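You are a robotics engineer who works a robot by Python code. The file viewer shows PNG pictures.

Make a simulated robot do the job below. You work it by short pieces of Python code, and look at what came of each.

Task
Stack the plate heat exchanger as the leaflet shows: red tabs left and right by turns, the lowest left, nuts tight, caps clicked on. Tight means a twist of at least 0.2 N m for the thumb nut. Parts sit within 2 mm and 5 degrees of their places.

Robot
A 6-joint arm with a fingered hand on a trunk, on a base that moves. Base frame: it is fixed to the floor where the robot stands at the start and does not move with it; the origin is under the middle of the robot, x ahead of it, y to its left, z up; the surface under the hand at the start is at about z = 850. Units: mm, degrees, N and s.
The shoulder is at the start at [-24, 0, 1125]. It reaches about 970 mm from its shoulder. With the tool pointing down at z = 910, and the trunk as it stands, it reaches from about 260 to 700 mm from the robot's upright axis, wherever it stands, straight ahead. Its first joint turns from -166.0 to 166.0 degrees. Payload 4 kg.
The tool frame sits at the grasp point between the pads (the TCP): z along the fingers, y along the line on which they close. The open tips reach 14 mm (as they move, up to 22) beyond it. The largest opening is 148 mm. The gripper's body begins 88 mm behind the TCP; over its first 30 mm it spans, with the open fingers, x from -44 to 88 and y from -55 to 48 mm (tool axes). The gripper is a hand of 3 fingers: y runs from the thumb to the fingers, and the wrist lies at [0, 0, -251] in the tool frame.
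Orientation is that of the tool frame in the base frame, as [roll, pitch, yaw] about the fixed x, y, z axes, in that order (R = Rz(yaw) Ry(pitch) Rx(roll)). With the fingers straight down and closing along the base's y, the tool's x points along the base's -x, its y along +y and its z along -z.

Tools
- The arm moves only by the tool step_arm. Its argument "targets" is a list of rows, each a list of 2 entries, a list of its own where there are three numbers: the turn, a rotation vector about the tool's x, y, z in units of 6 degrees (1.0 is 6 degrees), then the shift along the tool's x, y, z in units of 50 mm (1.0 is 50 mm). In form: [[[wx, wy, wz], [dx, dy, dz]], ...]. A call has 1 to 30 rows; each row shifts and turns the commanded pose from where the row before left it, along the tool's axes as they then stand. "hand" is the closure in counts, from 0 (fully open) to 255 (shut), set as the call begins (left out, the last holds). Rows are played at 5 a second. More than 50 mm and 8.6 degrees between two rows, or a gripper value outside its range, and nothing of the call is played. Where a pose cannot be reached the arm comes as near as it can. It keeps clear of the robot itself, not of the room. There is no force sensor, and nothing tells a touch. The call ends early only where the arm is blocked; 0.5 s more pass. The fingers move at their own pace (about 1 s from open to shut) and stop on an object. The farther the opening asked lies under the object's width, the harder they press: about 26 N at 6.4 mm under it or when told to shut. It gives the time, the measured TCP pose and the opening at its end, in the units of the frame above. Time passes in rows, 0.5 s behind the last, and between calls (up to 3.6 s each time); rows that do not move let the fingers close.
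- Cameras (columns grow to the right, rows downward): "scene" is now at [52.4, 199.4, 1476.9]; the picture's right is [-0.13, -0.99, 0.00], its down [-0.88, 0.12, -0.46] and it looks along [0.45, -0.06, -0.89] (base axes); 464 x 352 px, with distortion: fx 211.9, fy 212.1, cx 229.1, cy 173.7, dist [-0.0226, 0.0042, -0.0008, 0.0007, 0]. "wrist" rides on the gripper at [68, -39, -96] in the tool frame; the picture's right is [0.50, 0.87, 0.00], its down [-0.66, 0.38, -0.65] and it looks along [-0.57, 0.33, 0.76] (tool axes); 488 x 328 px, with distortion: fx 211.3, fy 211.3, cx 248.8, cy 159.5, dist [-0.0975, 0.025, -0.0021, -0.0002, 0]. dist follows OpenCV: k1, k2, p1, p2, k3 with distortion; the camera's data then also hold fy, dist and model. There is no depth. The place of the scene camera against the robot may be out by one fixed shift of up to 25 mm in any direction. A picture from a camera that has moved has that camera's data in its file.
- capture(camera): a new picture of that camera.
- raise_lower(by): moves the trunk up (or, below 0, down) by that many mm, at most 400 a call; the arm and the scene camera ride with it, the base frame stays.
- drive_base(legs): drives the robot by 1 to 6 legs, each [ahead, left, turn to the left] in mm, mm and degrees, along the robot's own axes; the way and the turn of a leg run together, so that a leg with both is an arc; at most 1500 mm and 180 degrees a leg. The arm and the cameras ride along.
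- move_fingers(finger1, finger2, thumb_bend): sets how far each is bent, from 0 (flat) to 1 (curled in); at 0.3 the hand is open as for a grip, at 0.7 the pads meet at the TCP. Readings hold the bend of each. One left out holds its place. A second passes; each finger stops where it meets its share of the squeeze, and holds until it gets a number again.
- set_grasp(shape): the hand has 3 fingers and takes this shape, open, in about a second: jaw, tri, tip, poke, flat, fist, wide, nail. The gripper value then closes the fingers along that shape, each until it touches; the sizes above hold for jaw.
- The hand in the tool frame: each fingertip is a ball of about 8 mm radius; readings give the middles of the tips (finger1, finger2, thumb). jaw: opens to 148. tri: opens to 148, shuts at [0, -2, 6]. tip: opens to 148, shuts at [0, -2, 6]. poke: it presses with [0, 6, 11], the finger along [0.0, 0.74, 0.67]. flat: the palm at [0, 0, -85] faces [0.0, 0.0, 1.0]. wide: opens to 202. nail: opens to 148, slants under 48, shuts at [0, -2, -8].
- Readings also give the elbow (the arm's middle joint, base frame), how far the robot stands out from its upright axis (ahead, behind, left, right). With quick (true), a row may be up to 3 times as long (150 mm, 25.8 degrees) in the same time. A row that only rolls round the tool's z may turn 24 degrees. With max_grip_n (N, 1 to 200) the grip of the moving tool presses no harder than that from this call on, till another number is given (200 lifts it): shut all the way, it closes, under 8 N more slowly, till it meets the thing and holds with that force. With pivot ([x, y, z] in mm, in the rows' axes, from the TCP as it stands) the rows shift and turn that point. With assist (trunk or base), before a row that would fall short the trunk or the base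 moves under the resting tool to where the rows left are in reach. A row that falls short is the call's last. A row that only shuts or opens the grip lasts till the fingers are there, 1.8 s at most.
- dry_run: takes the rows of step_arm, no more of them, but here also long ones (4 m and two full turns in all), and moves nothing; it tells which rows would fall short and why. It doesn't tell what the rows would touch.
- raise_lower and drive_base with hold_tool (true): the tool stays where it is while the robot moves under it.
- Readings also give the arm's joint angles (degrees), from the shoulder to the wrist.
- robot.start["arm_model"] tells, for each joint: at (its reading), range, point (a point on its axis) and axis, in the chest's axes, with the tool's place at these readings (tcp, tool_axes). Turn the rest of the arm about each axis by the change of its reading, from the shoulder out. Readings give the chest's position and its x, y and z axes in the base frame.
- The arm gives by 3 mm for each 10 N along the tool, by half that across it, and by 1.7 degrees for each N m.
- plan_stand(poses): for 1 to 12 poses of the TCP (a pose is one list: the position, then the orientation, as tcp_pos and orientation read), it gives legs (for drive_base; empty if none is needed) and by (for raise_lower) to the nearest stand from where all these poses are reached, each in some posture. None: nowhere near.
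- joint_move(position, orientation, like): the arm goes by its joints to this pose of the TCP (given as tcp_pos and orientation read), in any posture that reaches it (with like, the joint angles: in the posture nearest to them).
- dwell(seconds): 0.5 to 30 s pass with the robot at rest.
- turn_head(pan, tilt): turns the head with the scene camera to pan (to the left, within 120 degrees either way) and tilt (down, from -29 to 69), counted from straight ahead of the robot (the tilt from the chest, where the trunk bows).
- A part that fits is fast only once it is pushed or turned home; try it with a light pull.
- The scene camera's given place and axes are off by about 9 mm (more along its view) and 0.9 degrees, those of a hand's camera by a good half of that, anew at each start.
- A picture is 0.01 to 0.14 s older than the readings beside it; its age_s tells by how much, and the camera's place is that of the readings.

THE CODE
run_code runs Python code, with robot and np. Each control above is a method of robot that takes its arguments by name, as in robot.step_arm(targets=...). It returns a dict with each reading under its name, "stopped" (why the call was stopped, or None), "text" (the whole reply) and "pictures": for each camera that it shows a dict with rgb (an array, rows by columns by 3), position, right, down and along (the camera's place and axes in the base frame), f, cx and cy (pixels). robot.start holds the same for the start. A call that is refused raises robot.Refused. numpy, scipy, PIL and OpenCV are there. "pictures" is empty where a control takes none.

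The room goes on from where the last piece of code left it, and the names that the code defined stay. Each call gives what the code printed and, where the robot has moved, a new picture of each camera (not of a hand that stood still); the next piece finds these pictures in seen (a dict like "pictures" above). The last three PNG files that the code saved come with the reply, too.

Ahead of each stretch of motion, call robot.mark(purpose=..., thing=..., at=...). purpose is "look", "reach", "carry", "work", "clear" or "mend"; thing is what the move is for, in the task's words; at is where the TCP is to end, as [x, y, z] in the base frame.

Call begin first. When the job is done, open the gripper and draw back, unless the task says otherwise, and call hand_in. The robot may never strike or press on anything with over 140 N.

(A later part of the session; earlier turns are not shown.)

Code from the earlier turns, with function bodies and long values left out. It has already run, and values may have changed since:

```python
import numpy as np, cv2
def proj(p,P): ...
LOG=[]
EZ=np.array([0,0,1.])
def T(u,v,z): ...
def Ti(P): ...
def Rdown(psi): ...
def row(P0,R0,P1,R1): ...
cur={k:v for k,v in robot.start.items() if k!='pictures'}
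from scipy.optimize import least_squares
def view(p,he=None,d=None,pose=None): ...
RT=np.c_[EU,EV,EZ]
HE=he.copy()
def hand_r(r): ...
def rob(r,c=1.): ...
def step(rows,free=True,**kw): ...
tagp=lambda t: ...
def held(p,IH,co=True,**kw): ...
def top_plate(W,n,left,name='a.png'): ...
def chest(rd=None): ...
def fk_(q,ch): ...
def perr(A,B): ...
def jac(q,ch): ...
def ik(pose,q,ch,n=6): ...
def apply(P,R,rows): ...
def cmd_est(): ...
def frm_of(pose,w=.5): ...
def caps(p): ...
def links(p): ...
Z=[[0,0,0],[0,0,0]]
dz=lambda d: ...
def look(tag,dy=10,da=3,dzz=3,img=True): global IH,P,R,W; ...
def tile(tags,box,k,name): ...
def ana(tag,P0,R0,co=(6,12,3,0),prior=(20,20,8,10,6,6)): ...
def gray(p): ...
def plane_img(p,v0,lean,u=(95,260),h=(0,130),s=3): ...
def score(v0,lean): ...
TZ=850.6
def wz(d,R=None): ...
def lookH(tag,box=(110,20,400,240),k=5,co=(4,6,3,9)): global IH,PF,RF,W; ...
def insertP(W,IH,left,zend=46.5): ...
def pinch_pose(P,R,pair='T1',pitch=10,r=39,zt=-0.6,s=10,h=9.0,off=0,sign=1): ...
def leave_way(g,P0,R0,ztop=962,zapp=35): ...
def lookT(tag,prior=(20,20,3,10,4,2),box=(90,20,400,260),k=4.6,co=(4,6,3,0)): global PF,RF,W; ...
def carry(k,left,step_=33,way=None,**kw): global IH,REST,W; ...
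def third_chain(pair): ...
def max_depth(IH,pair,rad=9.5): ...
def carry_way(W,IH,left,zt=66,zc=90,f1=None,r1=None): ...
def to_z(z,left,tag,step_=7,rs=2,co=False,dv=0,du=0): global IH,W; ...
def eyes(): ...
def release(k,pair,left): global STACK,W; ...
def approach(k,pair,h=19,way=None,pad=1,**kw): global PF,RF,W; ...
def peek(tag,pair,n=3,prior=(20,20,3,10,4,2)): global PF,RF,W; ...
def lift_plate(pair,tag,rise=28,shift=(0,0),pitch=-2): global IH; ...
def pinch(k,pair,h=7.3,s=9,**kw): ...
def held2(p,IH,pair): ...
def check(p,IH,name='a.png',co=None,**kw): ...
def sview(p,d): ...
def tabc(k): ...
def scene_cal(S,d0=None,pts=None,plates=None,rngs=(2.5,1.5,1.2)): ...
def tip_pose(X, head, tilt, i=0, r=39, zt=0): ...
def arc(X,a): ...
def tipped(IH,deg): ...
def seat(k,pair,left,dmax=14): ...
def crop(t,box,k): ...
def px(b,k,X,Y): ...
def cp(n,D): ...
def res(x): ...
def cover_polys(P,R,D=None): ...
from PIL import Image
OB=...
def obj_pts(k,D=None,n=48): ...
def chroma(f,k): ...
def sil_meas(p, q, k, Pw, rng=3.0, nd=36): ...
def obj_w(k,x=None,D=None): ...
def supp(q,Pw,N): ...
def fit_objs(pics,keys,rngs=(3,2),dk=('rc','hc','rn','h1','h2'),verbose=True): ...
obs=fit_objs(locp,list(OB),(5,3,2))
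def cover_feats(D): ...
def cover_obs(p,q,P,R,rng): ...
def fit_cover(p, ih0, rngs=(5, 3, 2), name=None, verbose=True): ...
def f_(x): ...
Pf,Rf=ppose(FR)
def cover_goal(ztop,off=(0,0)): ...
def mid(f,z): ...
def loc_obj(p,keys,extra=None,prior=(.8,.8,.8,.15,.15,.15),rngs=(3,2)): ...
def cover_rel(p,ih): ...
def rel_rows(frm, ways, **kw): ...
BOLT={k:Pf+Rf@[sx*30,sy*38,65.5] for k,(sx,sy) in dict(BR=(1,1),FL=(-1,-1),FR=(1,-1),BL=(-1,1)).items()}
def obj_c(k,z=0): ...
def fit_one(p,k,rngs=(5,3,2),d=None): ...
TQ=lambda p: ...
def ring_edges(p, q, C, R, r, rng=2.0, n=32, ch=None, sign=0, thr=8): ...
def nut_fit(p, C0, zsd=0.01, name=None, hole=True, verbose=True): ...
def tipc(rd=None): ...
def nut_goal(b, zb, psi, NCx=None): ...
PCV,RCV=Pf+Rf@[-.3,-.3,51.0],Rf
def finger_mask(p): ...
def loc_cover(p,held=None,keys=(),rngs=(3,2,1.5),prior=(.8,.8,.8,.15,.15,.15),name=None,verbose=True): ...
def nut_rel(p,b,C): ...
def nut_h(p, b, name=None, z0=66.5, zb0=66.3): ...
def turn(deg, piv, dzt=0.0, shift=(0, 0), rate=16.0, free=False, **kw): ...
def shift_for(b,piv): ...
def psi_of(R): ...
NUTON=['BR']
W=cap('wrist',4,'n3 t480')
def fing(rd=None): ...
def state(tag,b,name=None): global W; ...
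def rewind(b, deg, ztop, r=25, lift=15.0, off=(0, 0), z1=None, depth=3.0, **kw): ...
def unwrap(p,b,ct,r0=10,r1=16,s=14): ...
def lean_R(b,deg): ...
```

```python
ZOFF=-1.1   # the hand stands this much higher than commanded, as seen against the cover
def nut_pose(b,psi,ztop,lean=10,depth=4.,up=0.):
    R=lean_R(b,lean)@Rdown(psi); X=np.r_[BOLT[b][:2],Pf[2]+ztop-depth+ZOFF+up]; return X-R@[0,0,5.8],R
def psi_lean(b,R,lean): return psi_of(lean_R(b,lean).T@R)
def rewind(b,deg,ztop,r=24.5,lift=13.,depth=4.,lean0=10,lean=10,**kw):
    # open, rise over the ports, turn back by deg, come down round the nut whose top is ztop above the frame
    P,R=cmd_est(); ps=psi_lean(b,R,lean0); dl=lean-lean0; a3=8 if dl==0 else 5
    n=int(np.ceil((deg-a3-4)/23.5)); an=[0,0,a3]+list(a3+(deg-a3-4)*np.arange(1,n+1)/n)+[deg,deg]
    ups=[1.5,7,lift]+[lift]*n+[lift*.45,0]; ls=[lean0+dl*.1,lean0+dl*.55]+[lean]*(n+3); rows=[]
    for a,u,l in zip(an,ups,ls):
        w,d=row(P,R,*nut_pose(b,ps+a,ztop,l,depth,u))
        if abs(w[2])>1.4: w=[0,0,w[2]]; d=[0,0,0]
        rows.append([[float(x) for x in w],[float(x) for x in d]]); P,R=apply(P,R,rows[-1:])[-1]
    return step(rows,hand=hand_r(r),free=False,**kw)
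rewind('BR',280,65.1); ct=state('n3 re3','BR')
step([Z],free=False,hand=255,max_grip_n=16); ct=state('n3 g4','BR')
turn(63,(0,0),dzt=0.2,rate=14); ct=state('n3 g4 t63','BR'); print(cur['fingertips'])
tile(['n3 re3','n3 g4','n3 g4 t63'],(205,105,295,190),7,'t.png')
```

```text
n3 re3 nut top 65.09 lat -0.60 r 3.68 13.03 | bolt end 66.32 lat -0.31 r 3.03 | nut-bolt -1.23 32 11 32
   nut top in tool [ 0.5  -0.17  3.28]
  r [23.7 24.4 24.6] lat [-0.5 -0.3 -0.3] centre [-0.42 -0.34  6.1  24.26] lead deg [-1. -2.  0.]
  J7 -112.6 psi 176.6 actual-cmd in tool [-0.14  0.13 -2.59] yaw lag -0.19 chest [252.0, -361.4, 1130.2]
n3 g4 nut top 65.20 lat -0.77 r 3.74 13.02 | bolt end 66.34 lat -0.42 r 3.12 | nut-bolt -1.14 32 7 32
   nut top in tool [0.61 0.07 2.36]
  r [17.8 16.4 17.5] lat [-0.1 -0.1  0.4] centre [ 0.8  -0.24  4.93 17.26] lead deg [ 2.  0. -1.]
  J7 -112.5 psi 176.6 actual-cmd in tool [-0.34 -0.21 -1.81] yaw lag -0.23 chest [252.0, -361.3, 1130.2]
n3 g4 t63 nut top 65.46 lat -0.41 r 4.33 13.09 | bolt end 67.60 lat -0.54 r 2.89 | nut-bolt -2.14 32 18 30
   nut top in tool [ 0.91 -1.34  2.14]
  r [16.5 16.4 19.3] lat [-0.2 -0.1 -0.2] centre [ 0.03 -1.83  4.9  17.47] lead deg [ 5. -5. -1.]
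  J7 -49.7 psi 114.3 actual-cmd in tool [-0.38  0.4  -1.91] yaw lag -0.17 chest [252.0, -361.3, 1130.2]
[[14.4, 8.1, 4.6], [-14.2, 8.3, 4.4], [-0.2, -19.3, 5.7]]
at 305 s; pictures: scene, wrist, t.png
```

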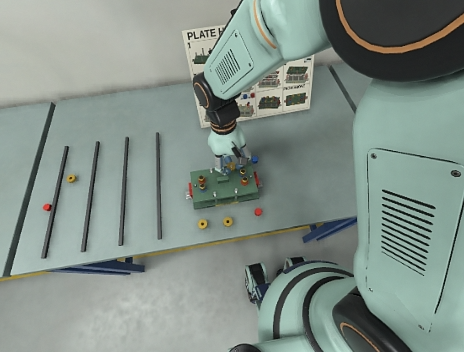

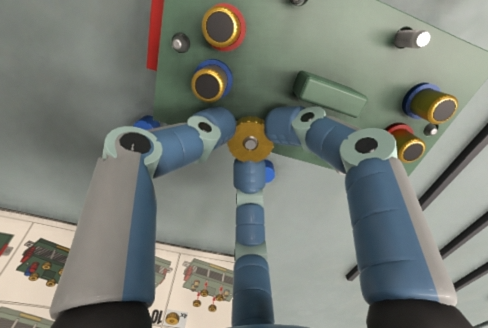

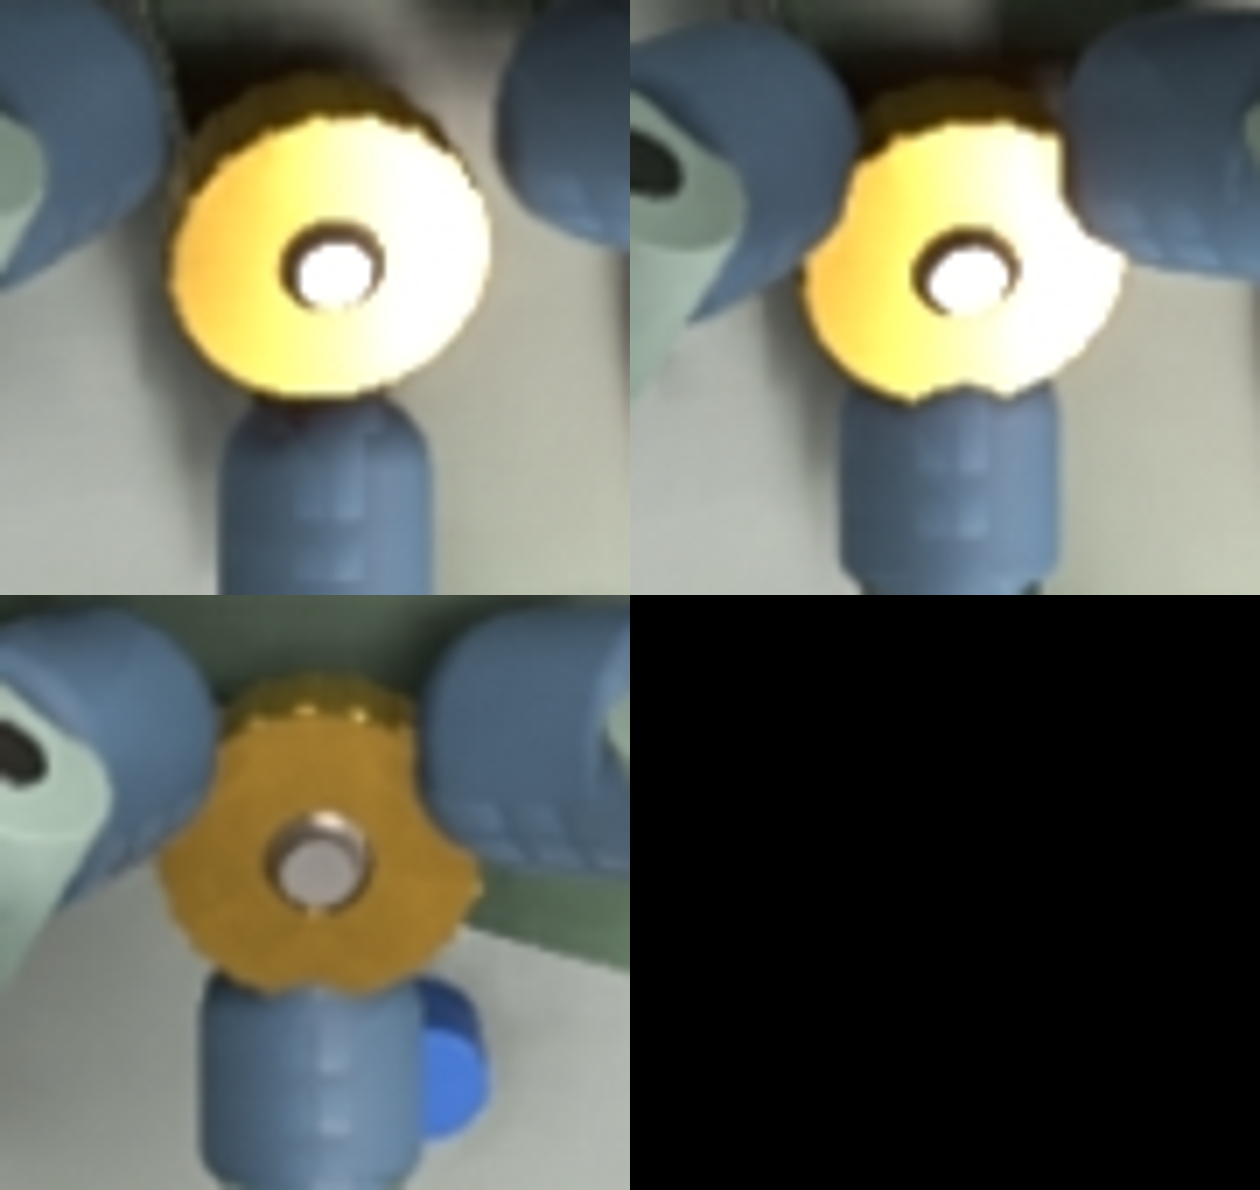

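```python
turn(99,(0,0),dzt=0.3,rate=16); ct=state('n3 g4 t162','BR'); print(cur['fingertips'],Ti(cur['tcp_pos']),Ti(cmd_est()[0]),W['d3'])
tile(['n3 g4 t63','n3 g4 t162'],(205,105,295,190),8,'t.png')
```

```text
n3 g4 t162 nut top 64.59 lat 0.22 r 4.30 13.31 | bolt end 67.36 lat 0.43 r 2.94 | nut-bolt -2.77 27 20 32
   nut top in tool [-1.25 -0.61  3.11]
  r [16.6 18.6 18. ] lat [-1.   0.7  0.1] centre [-1.1  -0.29  5.67 17.75] lead deg [-4. -0.  4.]
  J7 49.5 psi 14.5 actual-cmd in tool [ 0.73  0.26 -2.37] yaw lag -0.07 chest [251.9, -361.2, 1130.2]
[[14.9, 7.4, 5.2], [-16.4, 8.7, 5.7], [0.1, -18.0, 6.1]] [183.17214047 -56.51607697 931.6       ] [183.87982848 -57.39207224 929.40418138] [ 0.53993988  0.38399534  0.05390597  0.0277556  -0.03543151  0.04160172]
at 307 s; pictures: scene, wrist, t.png
```

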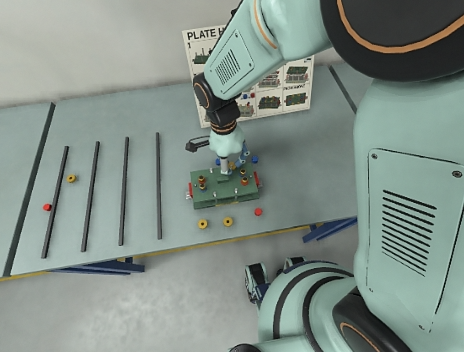

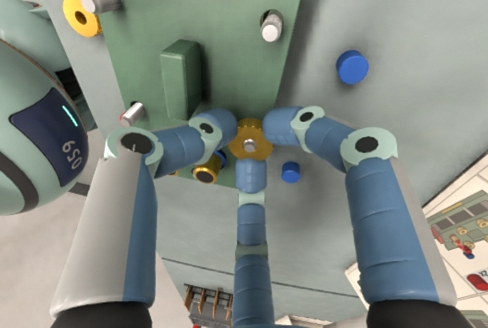

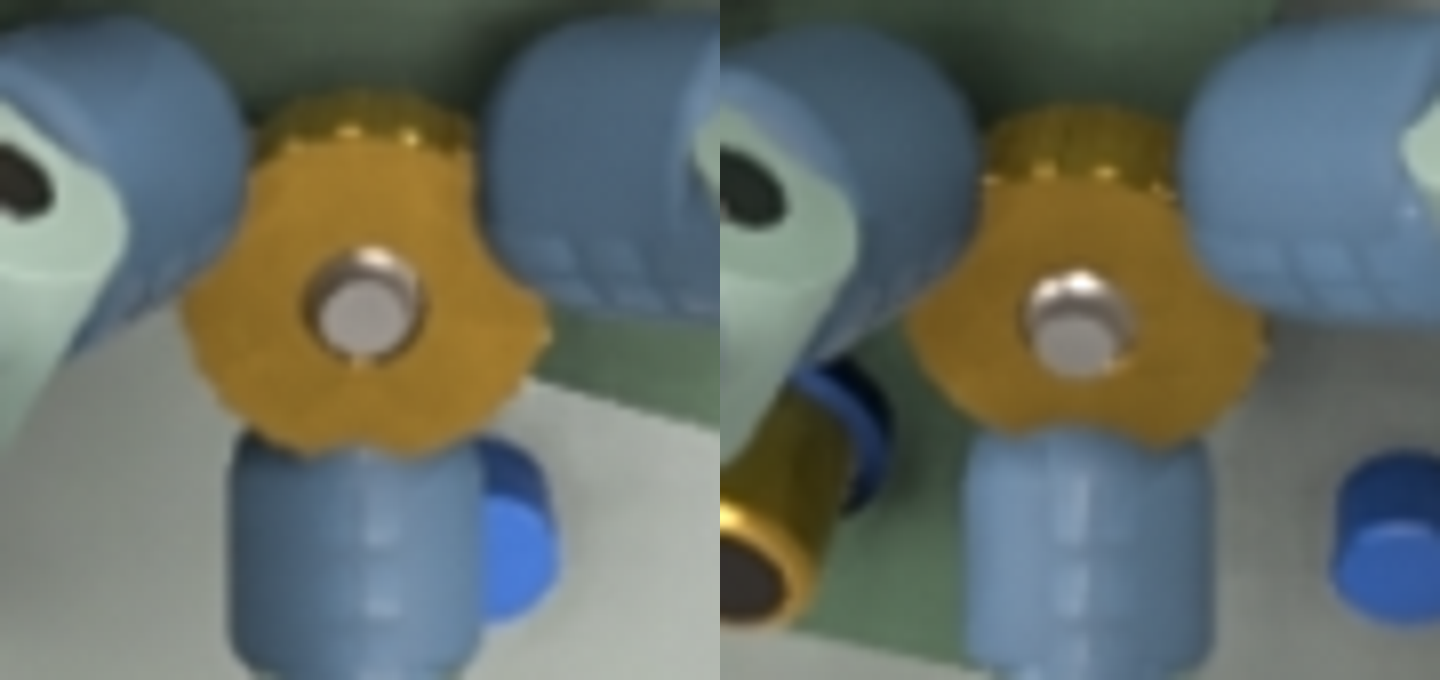

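```python
turn(117,(0,0),dzt=0.5,rate=16); ct=state('n3 g4 t279','BR'); print(cur['fingertips'],Ti(cur['tcp_pos']),Ti(cmd_est()[0]),W['d3'])
tile(['n3 lean t235','n3 g4 t279'],(205,105,295,190),8,'t.png')
```

```text
n3 g4 t279 nut top 64.07 lat 0.43 r 4.41 13.20 | bolt end 66.65 lat 0.40 r 3.00 | nut-bolt -2.58 27 17 32
   nut top in tool [-1.    1.26  3.69]
  r [17.  18.6 15.7] lat [-1.   0.7 -0.2] centre [-0.83  1.46  5.37 17.17] lead deg [-9.  5.  2.]
  J7 166.2 psi -101.9 actual-cmd in tool [ 1.08 -0.23 -2.86] yaw lag -0.23 chest [252.4, -361.2, 1130.3]
[[15.2, 7.6, 6.3], [-16.4, 8.7, 5.7], [-0.2, -15.7, 4.1]] [183.95336464 -55.97784952 930.9       ] [183.91652193 -57.47076159 928.91177751] [ 0.12825065 -1.1381996   0.45985847 -0.0219497  -0.03106055 -0.03250701]
at 309 s; pictures: scene, wrist, t.png
```

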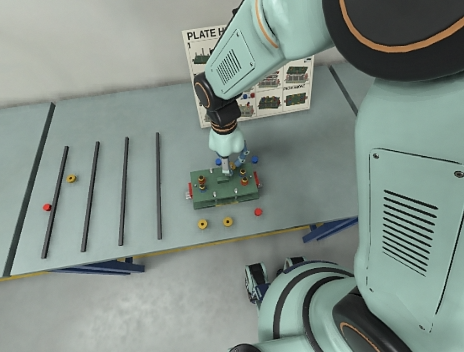

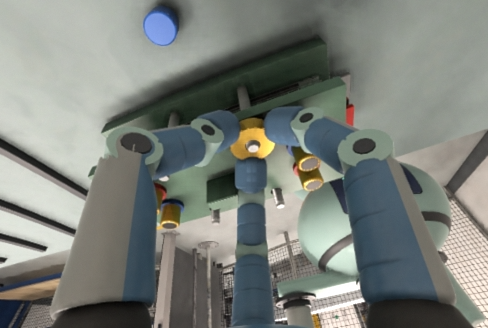

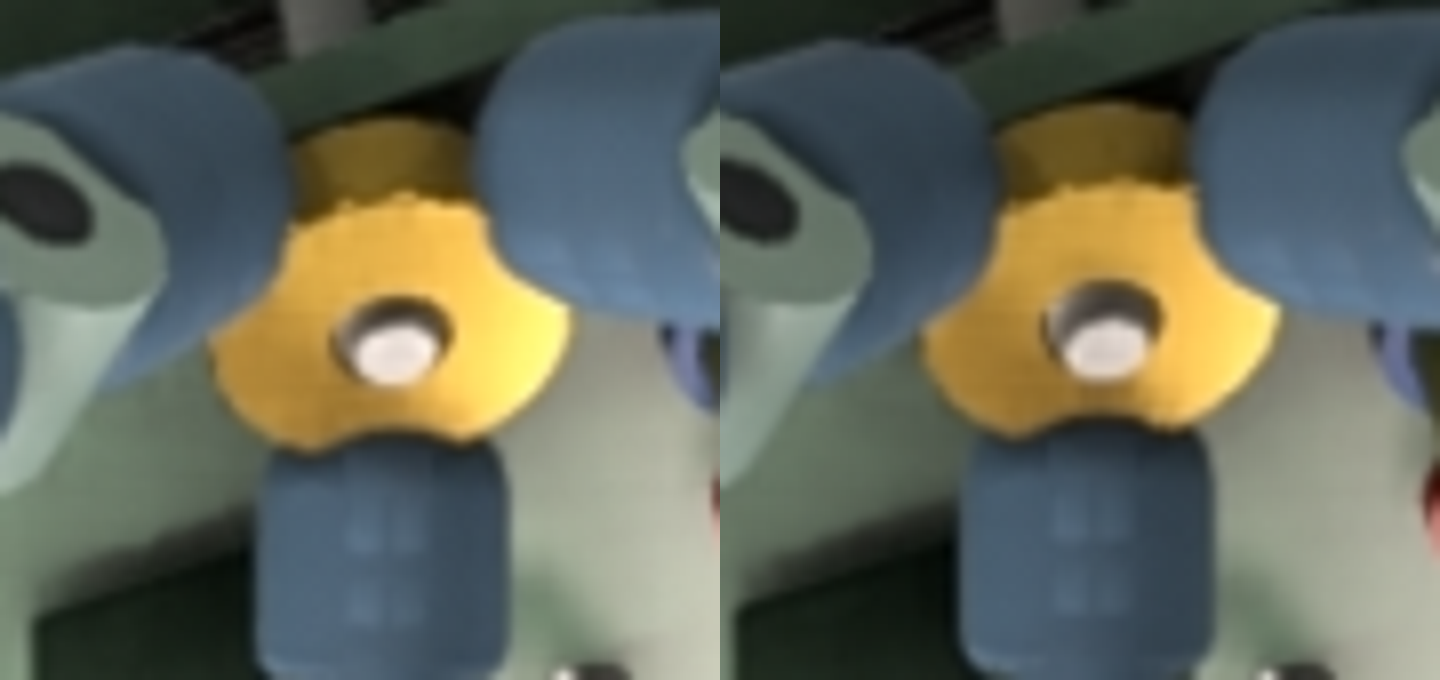

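```python
ZOFF=-2.2
rewind('BR',279,64.0); ct=state('n3 re4','BR')
step([Z],free=False,hand=255,max_grip_n=16); ct=state('n3 g5','BR')
turn(99,(0,0),dzt=0.3,rate=16); ct=state('n3 g5 t99','BR'); print(cur['fingertips'])
tile(['n3 g5','n3 g5 t99'],(205,105,295,190),8,'t.png')
```

```text
n3 re4 nut top 63.89 lat -0.40 r 3.82 13.13 | bolt end 66.55 lat -0.05 r 3.13 | nut-bolt -2.66 28 11 32
   nut top in tool [ 1.15 -0.38  3.18]
  r [24.6 23.  23.1] lat [ 0.2 -1.  -0.1] centre [ 0.96  0.44  6.   23.56] lead deg [ 1. -0. -3.]
  J7 -112.9 psi 176.6 actual-cmd in tool [-0.47  0.56 -3.44] yaw lag -0.00 chest [251.7, -361.4, 1130.3]
n3 g5 nut top 66.64 lat -0.11 r 3.16 12.92 | bolt end 66.48 lat -0.10 r 3.15 | nut-bolt 0.16 25 7 28
   nut top in tool [1.95 0.48 0.51]
  r [19.4 17.6 18.4] lat [-0.9 -0.8  0.6] centre [ 1.08  0.06  5.97 18.47] lead deg [-1. -1. -1.]
  J7 -112.8 psi 176.6 actual-cmd in tool [-0.64  0.09 -3.44] yaw lag -0.09 chest [251.7, -361.3, 1130.2]
n3 g5 t99 nut top 64.25 lat -0.54 r 4.42 13.10 | bolt end 67.32 lat -0.53 r 2.96 | nut-bolt -3.07 32 18 32
   nut top in tool [-0.63 -0.49  1.92]
  r [15.9 17.4 16.7] lat [-4.4 -3.   0.1] centre [-0.6   0.31  5.3  17.02] lead deg [-17. -10.   2.]
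  J7 -13.8 psi 78.1 actual-cmd in tool [ 0.74 -1.08 -2.7 ] yaw lag -0.18 chest [251.5, -361.3, 1130.2]
[[16.0, 4.1, 4.1], [-13.6, 11.3, 5.1], [0.1, -16.7, 6.7]]
at 316 s; pictures: scene, wrist, t.png
```

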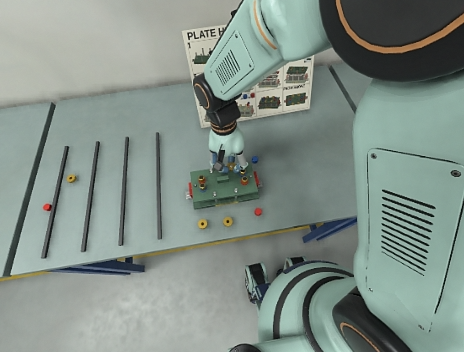

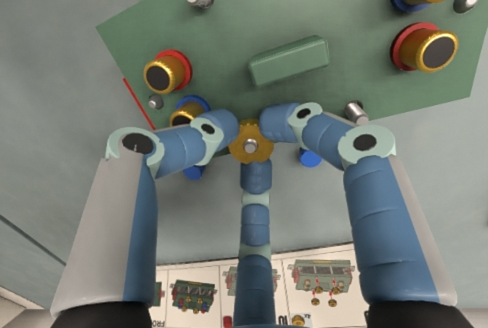

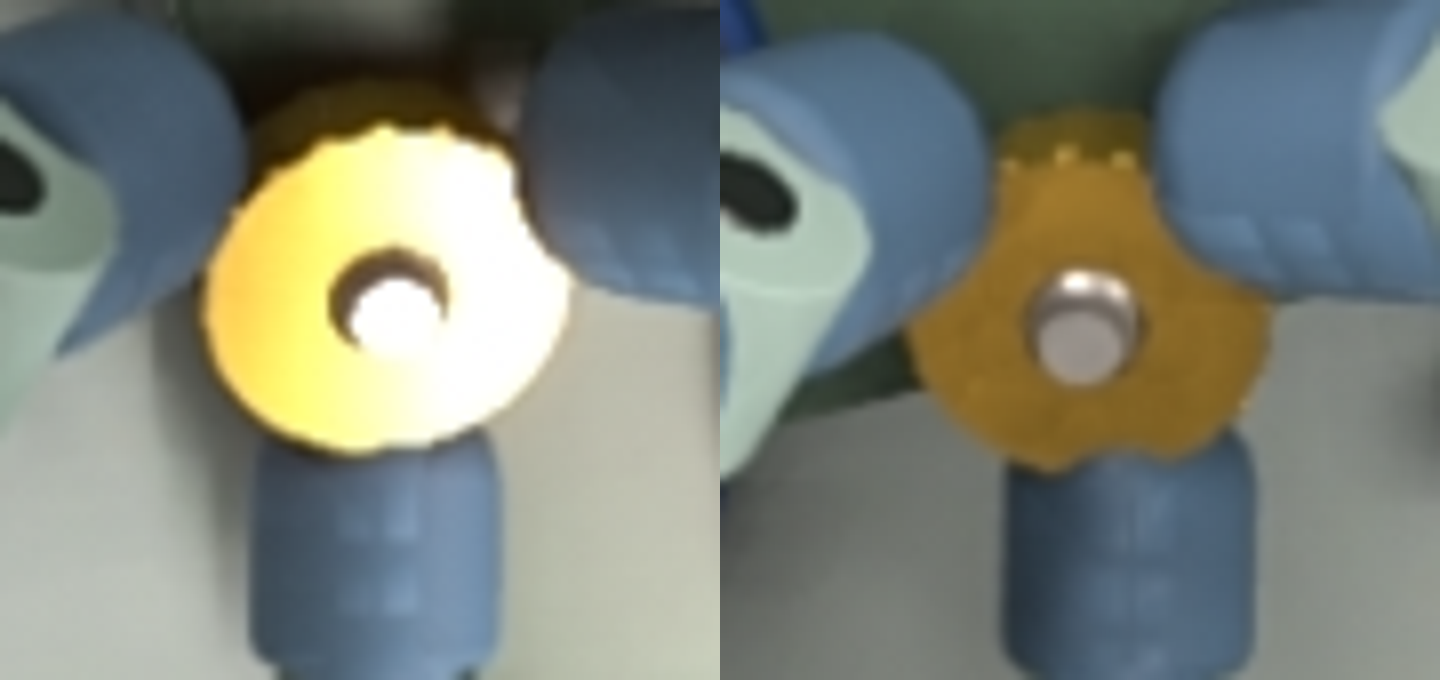

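```python
def tips_w(p,b):
    P,R=p['loc']; t=P+np.array(p['rd']['fingertips'])@R.T; x=(t-np.r_[BOLT[b][:2],PCV[2]])@RT
    print(p['tag'],[(n,int(np.degrees(np.arctan2(a[1],a[0]))%360),round(float(np.hypot(*a[:2])),1),round(float(a[2]),1)) for n,a in zip(['F1','F2','T'],x)],'read z',p['rd']['tcp_pos'][2],'loc z %.1f'%P[2])
for p in LOG:
    if p['tag'].startswith('n3 ') and 'd3' in p: tips_w(p,'BR')
print(Ti(cmd_est()[0]))
ims=[]
for t in ['n3 g4 t63','n3 g4 t162','n3 g4 t279','n3 g5 t99']:
    p=tagp(t); c=nut_h(p,'BR',z0=64.5)
```

```text
n3 over BR [('F1', 339, 16.6, 30.5), ('F2', 226, 19.0, 29.9), ('T', 103, 14.6, 30.7)] read z 951.0 loc z 950.7
n3 on BR [('F1', 347, 16.1, 23.0), ('F2', 224, 16.8, 22.7), ('T', 95, 16.7, 22.7)] read z 941.9 loc z 942.6
n3 on BR2 [('F1', 350, 16.2, 16.6), ('F2', 222, 16.7, 17.8), ('T', 96, 17.2, 17.9)] read z 937.6 loc z 937.7
n3 on BR3 [('F1', 350, 15.6, 13.7), ('F2', 222, 17.1, 13.1), ('T', 97, 16.8, 14.0)] read z 934.1 loc z 933.8
n3 t120 [('F1', 231, 17.2, 14.0), ('F2', 92, 16.2, 13.7), ('T', 330, 17.2, 14.1)] read z 933.8 loc z 934.1
n3 t328 [('F1', 18, 17.1, 13.7), ('F2', 257, 16.1, 14.0), ('T', 118, 17.0, 14.1)] read z 933.9 loc z 934.2
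n3 re1 [('F1', 347, 24.9, 13.9), ('F2', 224, 23.3, 15.8), ('T', 104, 24.6, 14.0)] read z 933.6 loc z 935.4
n3 g2 [('F1', 342, 16.3, 14.0), ('F2', 220, 17.3, 14.4), ('T', 108, 16.4, 12.8)] read z 932.7 loc z 933.7
n3 t480 [('F1', 191, 16.1, 14.8), ('F2', 40, 17.8, 12.0), ('T', 292, 17.0, 13.2)] read z 931.8 loc z 932.7
n3 t520 [('F1', 150, 16.9, 14.9), ('F2', 6, 18.3, 12.8), ('T', 256, 15.5, 13.7)] read z 933.1 loc z 933.2
n3 t660 [('F1', 359, 17.4, 20.0), ('F2', 215, 14.7, 19.1), ('T', 114, 12.0, 19.6)] read z 937.8 loc z 937.4
n3 re2 [('F1', 290, 24.9, 12.4), ('F2', 169, 23.9, 12.6), ('T', 47, 24.9, 12.5)] read z 932.9 loc z 933.8
n3 g3 [('F1', 288, 17.6, 11.4), ('F2', 170, 18.3, 11.9), ('T', 49, 18.4, 11.2)] read z 931.5 loc z 932.6
n3 g3 t45 [('F1', 275, 16.1, 12.7), ('F2', 125, 18.4, 11.8), ('T', 2, 16.9, 12.3)] read z 931.5 loc z 932.7
n3 lean [('F1', 243, 16.6, 13.9), ('F2', 104, 17.2, 9.3), ('T', 355, 17.2, 13.9)] read z 933.0 loc z 933.1
n3 lean t110 [('F1', 140, 16.5, 10.5), ('F2', 12, 16.6, 11.3), ('T', 250, 17.4, 13.7)] read z 931.2 loc z 932.1
n3 lean t180 [('F1', 68, 17.3, 8.9), ('F2', 306, 17.4, 13.8), ('T', 180, 17.1, 10.9)] read z 931.8 loc z 931.9
n3 lean t235 [('F1', 16, 17.3, 12.4), ('F2', 254, 17.1, 13.1), ('T', 125, 16.0, 9.4)] read z 931.7 loc z 931.9
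n3 re3 [('F1', 290, 22.9, 15.7), ('F2', 170, 24.7, 8.8), ('T', 51, 24.6, 9.0)] read z 931.7 loc z 932.4
n3 g4 [('F1', 290, 16.8, 13.9), ('F2', 167, 16.9, 10.4), ('T', 50, 17.9, 10.6)] read z 931.2 loc z 931.6
n3 g4 t63 [('F1', 223, 16.2, 12.9), ('F2', 107, 17.3, 9.1), ('T', 349, 18.6, 12.7)] read z 931.5 loc z 931.5
n3 g4 t162 [('F1', 131, 17.6, 8.6), ('F2', 8, 17.9, 11.9), ('T', 244, 17.5, 12.4)] read z 931.6 loc z 931.6
n3 g4 t279 [('F1', 17, 17.8, 10.7), ('F2', 248, 17.1, 13.0), ('T', 127, 16.4, 9.9)] read z 930.9 loc z 931.6
n3 re4 [('F1', 287, 23.6, 14.1), ('F2', 171, 23.9, 8.4), ('T', 52, 22.7, 7.7)] read z 930.6 loc z 931.1
n3 g5 [('F1', 291, 18.1, 13.3), ('F2', 170, 18.4, 8.7), ('T', 50, 18.5, 8.2)] read z 930.5 loc z 931.0
n3 g5 t99 [('F1', 207, 17.0, 11.2), ('F2', 79, 16.7, 7.6), ('T', 308, 17.3, 11.2)] read z 929.5 loc z 930.3
[183.8651511  -57.3605965  927.40114293]
n3 g4 t63 nut top 65.45 lat -0.41 r 4.33 13.10 | bolt end 62.74 lat 0.28 r 3.17 | nut-bolt 2.71 32 18 21
   nut top in tool [ 0.91 -1.34  2.15]
n3 g4 t162 nut top 64.57 lat 0.23 r 4.28 13.32 | bolt end 63.90 lat 0.26 r 3.95 | nut-bolt 0.67 26 20 24
   nut top in tool [-1.24 -0.6   3.12]
n3 g4 t279 nut top 64.09 lat 0.42 r 4.43 13.17 | bolt end 64.33 lat -0.04 r 3.47 | nut-bolt -0.24 27 17 17
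   nut top in tool [-1.    1.26  3.67]
n3 g5 t99 nut top 64.21 lat -0.55 r 4.42 13.10 | bolt end 64.39 lat 0.16 r 3.05 | nut-bolt -0.17 32 18 13
   nut top in tool [-0.64 -0.5   1.95]
at 316 s; pictures: none, as the robot has not moved
```

```python
turn(45,(0,0),dzt=-1.6,rate=12); ct=state('n3 g5 t144','BR'); tips_w(W,'BR')
tile(['n3 g5 t99','n3 g5 t144'],(205,105,295,190),8,'t.png')
```

```text
n3 g5 t144 nut top 63.24 lat 0.28 r 4.29 13.10 | bolt end 66.78 lat 0.38 r 2.95 | nut-bolt -3.55 25 18 32
   nut top in tool [-1.55 -0.49  1.78]
  r [15.  20.2 17.7] lat [0.6 2.1 0. ] centre [-2.98 -0.24  5.23 17.71] lead deg [-2.  1. 10.]
  J7 31.2 psi 32.5 actual-cmd in tool [ 1.17 -0.08 -0.08] yaw lag 0.12 chest [251.2, -359.8, 1128.9]
n3 g5 t144 [('F1', 145, 16.2, 6.9), ('F2', 22, 19.2, 8.2), ('T', 261, 17.3, 11.5)] read z 929.7 loc z 929.0
at 318 s; pictures: scene, wrist, t.png
```

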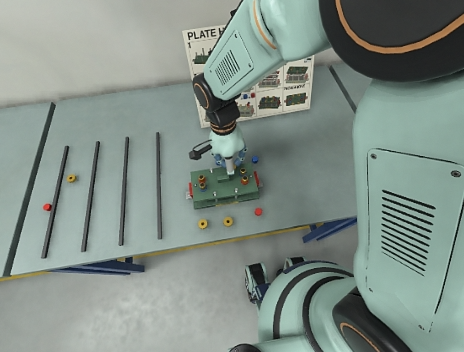

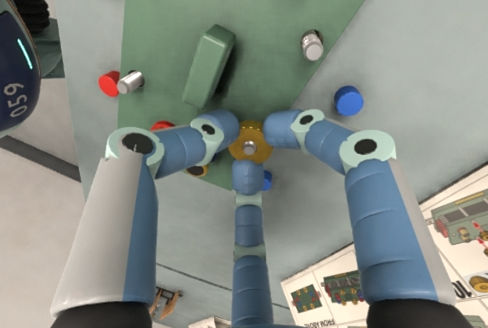

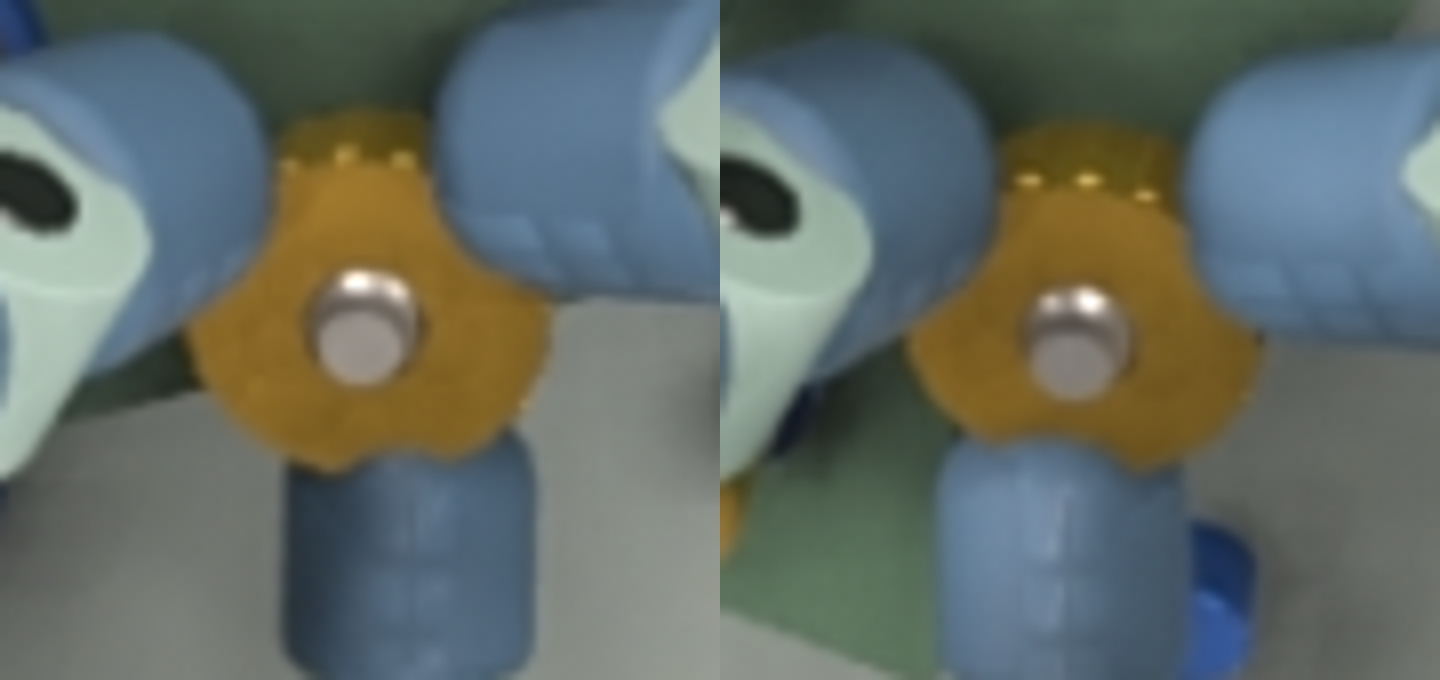

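```python
def cover_vs_bolts(p,skip=('BR',)):
    # pose of the cover alone in the tool frame, then the bolt ends' heights above it
    global NUTON
    keep=list(NUTON); NUTON=['BR','BL','FL','FR']; view(p); d3=p['d3'].copy(); loc=p['loc']
    loc_cover(p,held=(np.array([tipc(p['rd'])[0],tipc(p['rd'])[1],2.2]),13.3,9),prior=(3,3,3,1,1,1),verbose=False); dc=p['d3'].copy(); NUTON=keep; p['d3']=d3; p['loc']=loc
    q=view(p,HE,dc); out={}; fm=finger_mask(p)
    for k in BOLT:
        B=BOLT[k].copy(); uv=proj(q,B)
        if uv.min()<6 or uv[0]>480 or uv[1]>320 or (k not in skip and fm[int(uv[1]),int(uv[0])]): continue
        vd=B-q['position']; vd[2]=0; vd/=np.linalg.norm(vd); lat=np.cross(EZ,vd); x=np.zeros(2)
        for g_ in (3,2,1.5):
            E,U,N=ring_edges(p,q,B+EZ*x[0]+lat*x[1],np.eye(3),3.,g_,ch=p['rgbf'][...,2],sign=-1,thr=6)
            if len(U)<8: break
            x=least_squares(lambda x:rob(((proj(q,B+EZ*x[0]+lat*x[1]+E*3.)-U)*N).sum(1)/.3),x).x
        else: out[k]=(round(float(16+x[0]),1),round(float(x[1]),1))
    print(p['tag'],'d',dc.round(2),out)
for p in LOG:
    if p['tag'].startswith('n3 ') and 'd3' in p and p['i']>=tagp('n3 t120')['i']: cover_vs_bolts(p)
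```

```text
n3 t120 d [-0.01 -1.17  0.46  0.27  0.03  0.04] {'BR': (16.2, -0.4), 'FL': (15.8, 0.1)}
n3 t328 d [ 0.75 -0.32  0.79 -0.28  0.12 -0.18] {'BR': (15.3, -0.4), 'FL': (16.8, -0.9), 'FR': (16.6, -0.3)}
n3 re1 d [-0.79 -1.1  -0.1  -0.37  0.54 -0.17] {'BR': (14.8, 0.3), 'FR': (15.8, 0.2), 'BL': (15.3, -0.1)}
n3 g2 d [-0.64 -1.28  0.39 -0.62  0.28  0.06] {'BR': (15.2, 0.0), 'FR': (16.0, 0.3), 'BL': (15.4, -0.0)}
n3 t480 d [-0.76 -1.03  0.88  0.36  0.17  0.08] {'BR': (16.7, -0.5), 'FR': (19.3, 0.2)}
n3 t520 d [ 0.79 -0.02  0.44  0.1  -0.17  0.23] {'BR': (16.7, 0.4), 'FR': (16.4, 0.4), 'BL': (17.4, 0.2)}
n3 t660 d [ 1.7  -0.46 -0.03 -0.48  0.08  0.  ] {'BR': (15.6, -0.0), 'FL': (16.4, -0.3)}
n3 re2 d [ 0.58 -0.82  0.85 -0.26  0.08 -0.22] {'BR': (15.4, -0.8)}
n3 g3 d [ 0.11 -0.14  0.8  -0.43 -0.03  0.04] {'BR': (15.4, -0.5), 'FR': (15.5, -0.0)}
n3 g3 t45 d [-0.26 -0.75  0.89  0.34 -0.05 -0.12] {'BR': (16.4, -0.6), 'FL': (15.7, -0.0), 'FR': (15.5, -0.1)}
n3 lean d [-0.78 -0.29  0.14  0.21  0.12 -0.07] {'BR': (16.3, -0.6), 'FL': (16.0, -0.3), 'FR': (15.5, -0.1)}
n3 lean t110 d [-0.21  0.21  0.72 -0.25 -0.03  0.24] {'BR': (16.0, 0.6), 'FR': (16.4, 0.0), 'BL': (14.8, 0.7)}
n3 lean t180 d [ 0.52 -1.36  0.33  0.35 -0.27  0.01] {'BR': (16.4, 1.0), 'FR': (16.0, 0.5), 'BL': (15.8, 0.6)}
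n3 lean t235 d [-0.1  -1.74 -0.34  0.4   0.74 -0.11] {'BR': (14.9, 1.6), 'FL': (15.8, 0.6), 'FR': (15.5, 0.9)}
n3 re3 d [-0.11 -0.83  0.32 -0.62 -0.02  0.12] {'BR': (15.2, -0.3), 'FR': (15.6, 0.3)}
n3 g4 d [-0.09 -0.75 -0.17 -0.62  0.06  0.18] {'BR': (15.2, -0.3), 'FR': (15.7, 0.3)}
n3 g4 t63 d [ 0.32  0.04  0.53  0.11 -0.03 -0.09] {'BR': (16.6, -0.5), 'FL': (16.0, -0.3)}
n3 g4 t162 d [ 0.53  0.68  0.08 -0.19  0.    0.07] {'BR': (16.1, 0.6), 'FR': (16.4, 0.2), 'BL': (14.3, 0.5)}
n3 g4 t279 d [-0.03 -2.52 -0.21  0.62  0.1  -0.46] {'BR': (15.7, 1.5), 'FL': (15.8, 0.7), 'FR': (15.5, 0.9)}
n3 re4 d [-0.54 -1.03  1.09 -0.44 -0.33  0.09] {'BR': (15.7, -0.1), 'FR': (15.8, 0.3)}
n3 g5 d [-0.63 -1.26  1.4  -0.32 -0.35  0.2 ] {'BR': (15.6, -0.1), 'FR': (15.7, 0.3)}
n3 g5 t99 d [ 0.22 -1.14  1.01  0.74 -0.89 -0.03] {'BR': (17.0, -0.8), 'BL': (16.3, -0.3)}
n3 g5 t144 d [ 1.13 -1.94 -0.84  0.19 -0.56  0.04] {'BR': (15.8, 0.3), 'FR': (16.7, 1.9), 'BL': (15.4, -1.1)}
at 318 s; pictures: none, as the robot has not moved
```

```python
ims=[]
for t,k in [('lift cover','n3'),('pre I','n3'),('pre I2','n3'),('n3 re1','n4'),('n3 over BR','n4'),('lift A3','n4')]:
    p=tagp(t); q=view(p,HE,p.get('d3')); uv=proj(q,obj_c(k,7)); c=np.round(uv).astype(int); v=obj_c(k,7)-q['position']; print(t,c,np.linalg.norm(v).round(),np.degrees(np.arccos(-v[2]/np.linalg.norm(v))).round())
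    ims.append(Image.fromarray(p['rgb']).crop((c[0]-24,c[1]-24,c[0]+24,c[1]+24)).resize((480,480),Image.BICUBIC))
o=Image.new('RGB',(1440,960))
for i,m in enumerate(ims): o.paste(m,(i%3*480,i//3*480))
o.save('t.png')
# table level from the caps' lower rims
def obj_pts2(k,D,n=48):
    a=np.arange(n)*2*np.pi/n; c=np.c_[np.cos(a),np.sin(a),0*a]
    return np.r_[c*D[0]+[0,0,D[1]],c*D[0]+[0,0,D[2]]]
for kind,D0 in (('c',[9.7,0,14.3]),('n',[13,5,13.8])):
    oo=[o_ for o_ in obs if (o_[2][0]=='n')==(kind=='n')]; ks=sorted(set(o_[2] for o_ in oo))
    def f_(x):
        return np.concatenate([rob((supp(q,T(*x[4+2*ks.index(k):][:2],TZ)+obj_pts2(k,x[:3])@RT.T,N)-h+x[3])/.5) for p,q,k,N,h,X in oo])
    s_=least_squares(f_,np.r_[D0,0,np.concatenate([OB[k] for k in ks])]); print(kind,'r,z0,z1,bias px',s_.x[:4].round(2),dict(zip(ks,s_.x[4:].reshape(-1,2).round(1).tolist())))
```

```text
lift cover [483 179] 315.0 65.0
pre I [335 210] 224.0 58.0
pre I2 [315 225] 222.0 59.0
n3 re1 [ 26 247] 600.0 73.0
n3 over BR [ 45 246] 607.0 72.0
lift A3 [384 174] 257.0 54.0
c r,z0,z1,bias px [ 9.83  1.18 15.05 -0.14] {'b1': [150.2, 1.3], 'b2': [270.2, -10.6], 'r1': [242.1, -186.7]}
n r,z0,z1,bias px [13.33  3.97 14.25 -0.55] {'n1': [77.7, -197.2], 'n2': [149.8, -202.6], 'n3': [462.8, 106.6]}
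at 318 s; pictures: t.png
```

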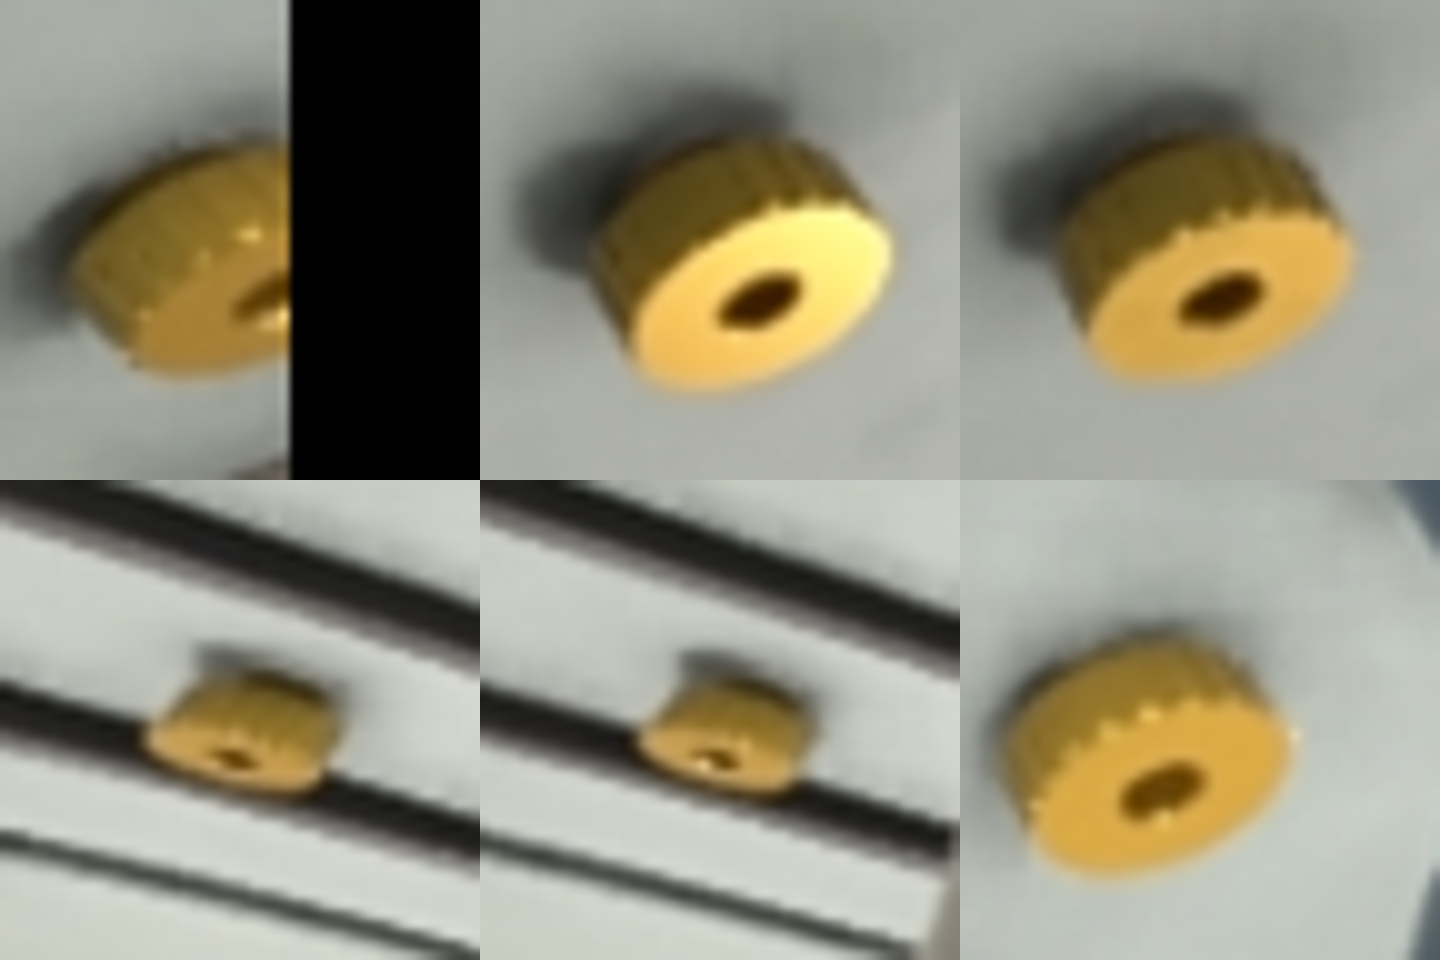

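```python
turn(36,(0,0),dzt=-1.2,rate=12); ct=state('n3 g5 t180','BR','o.png'); tips_w(W,'BR')
tile(['n3 g5 t144','n3 g5 t180'],(205,105,295,190),8,'t.png')
```

```text
n3 g5 t180 nut top 63.27 lat -0.38 r 4.40 13.23 | bolt end 66.81 lat -0.26 r 2.92 | nut-bolt -3.53 24 17 31
   nut top in tool [-1.81  0.22  3.2 ]
  r [16.5 18.3 15.2] lat [ 0.3  1.5 -0.3] centre [-1.1   1.51  5.07 16.73] lead deg [-5.  8.  3.]
  J7 67.1 psi -3.4 actual-cmd in tool [ 0.78 -0.98 -0.25] yaw lag 0.06 chest [251.6, -360.0, 1128.9]
n3 g5 t180 [('F1', 113, 17.1, 7.4), ('F2', 345, 16.7, 12.0), ('T', 225, 15.9, 11.5)] read z 930.7 loc z 930.4
at 319 s; pictures: scene, wrist, o.png, t.png
```

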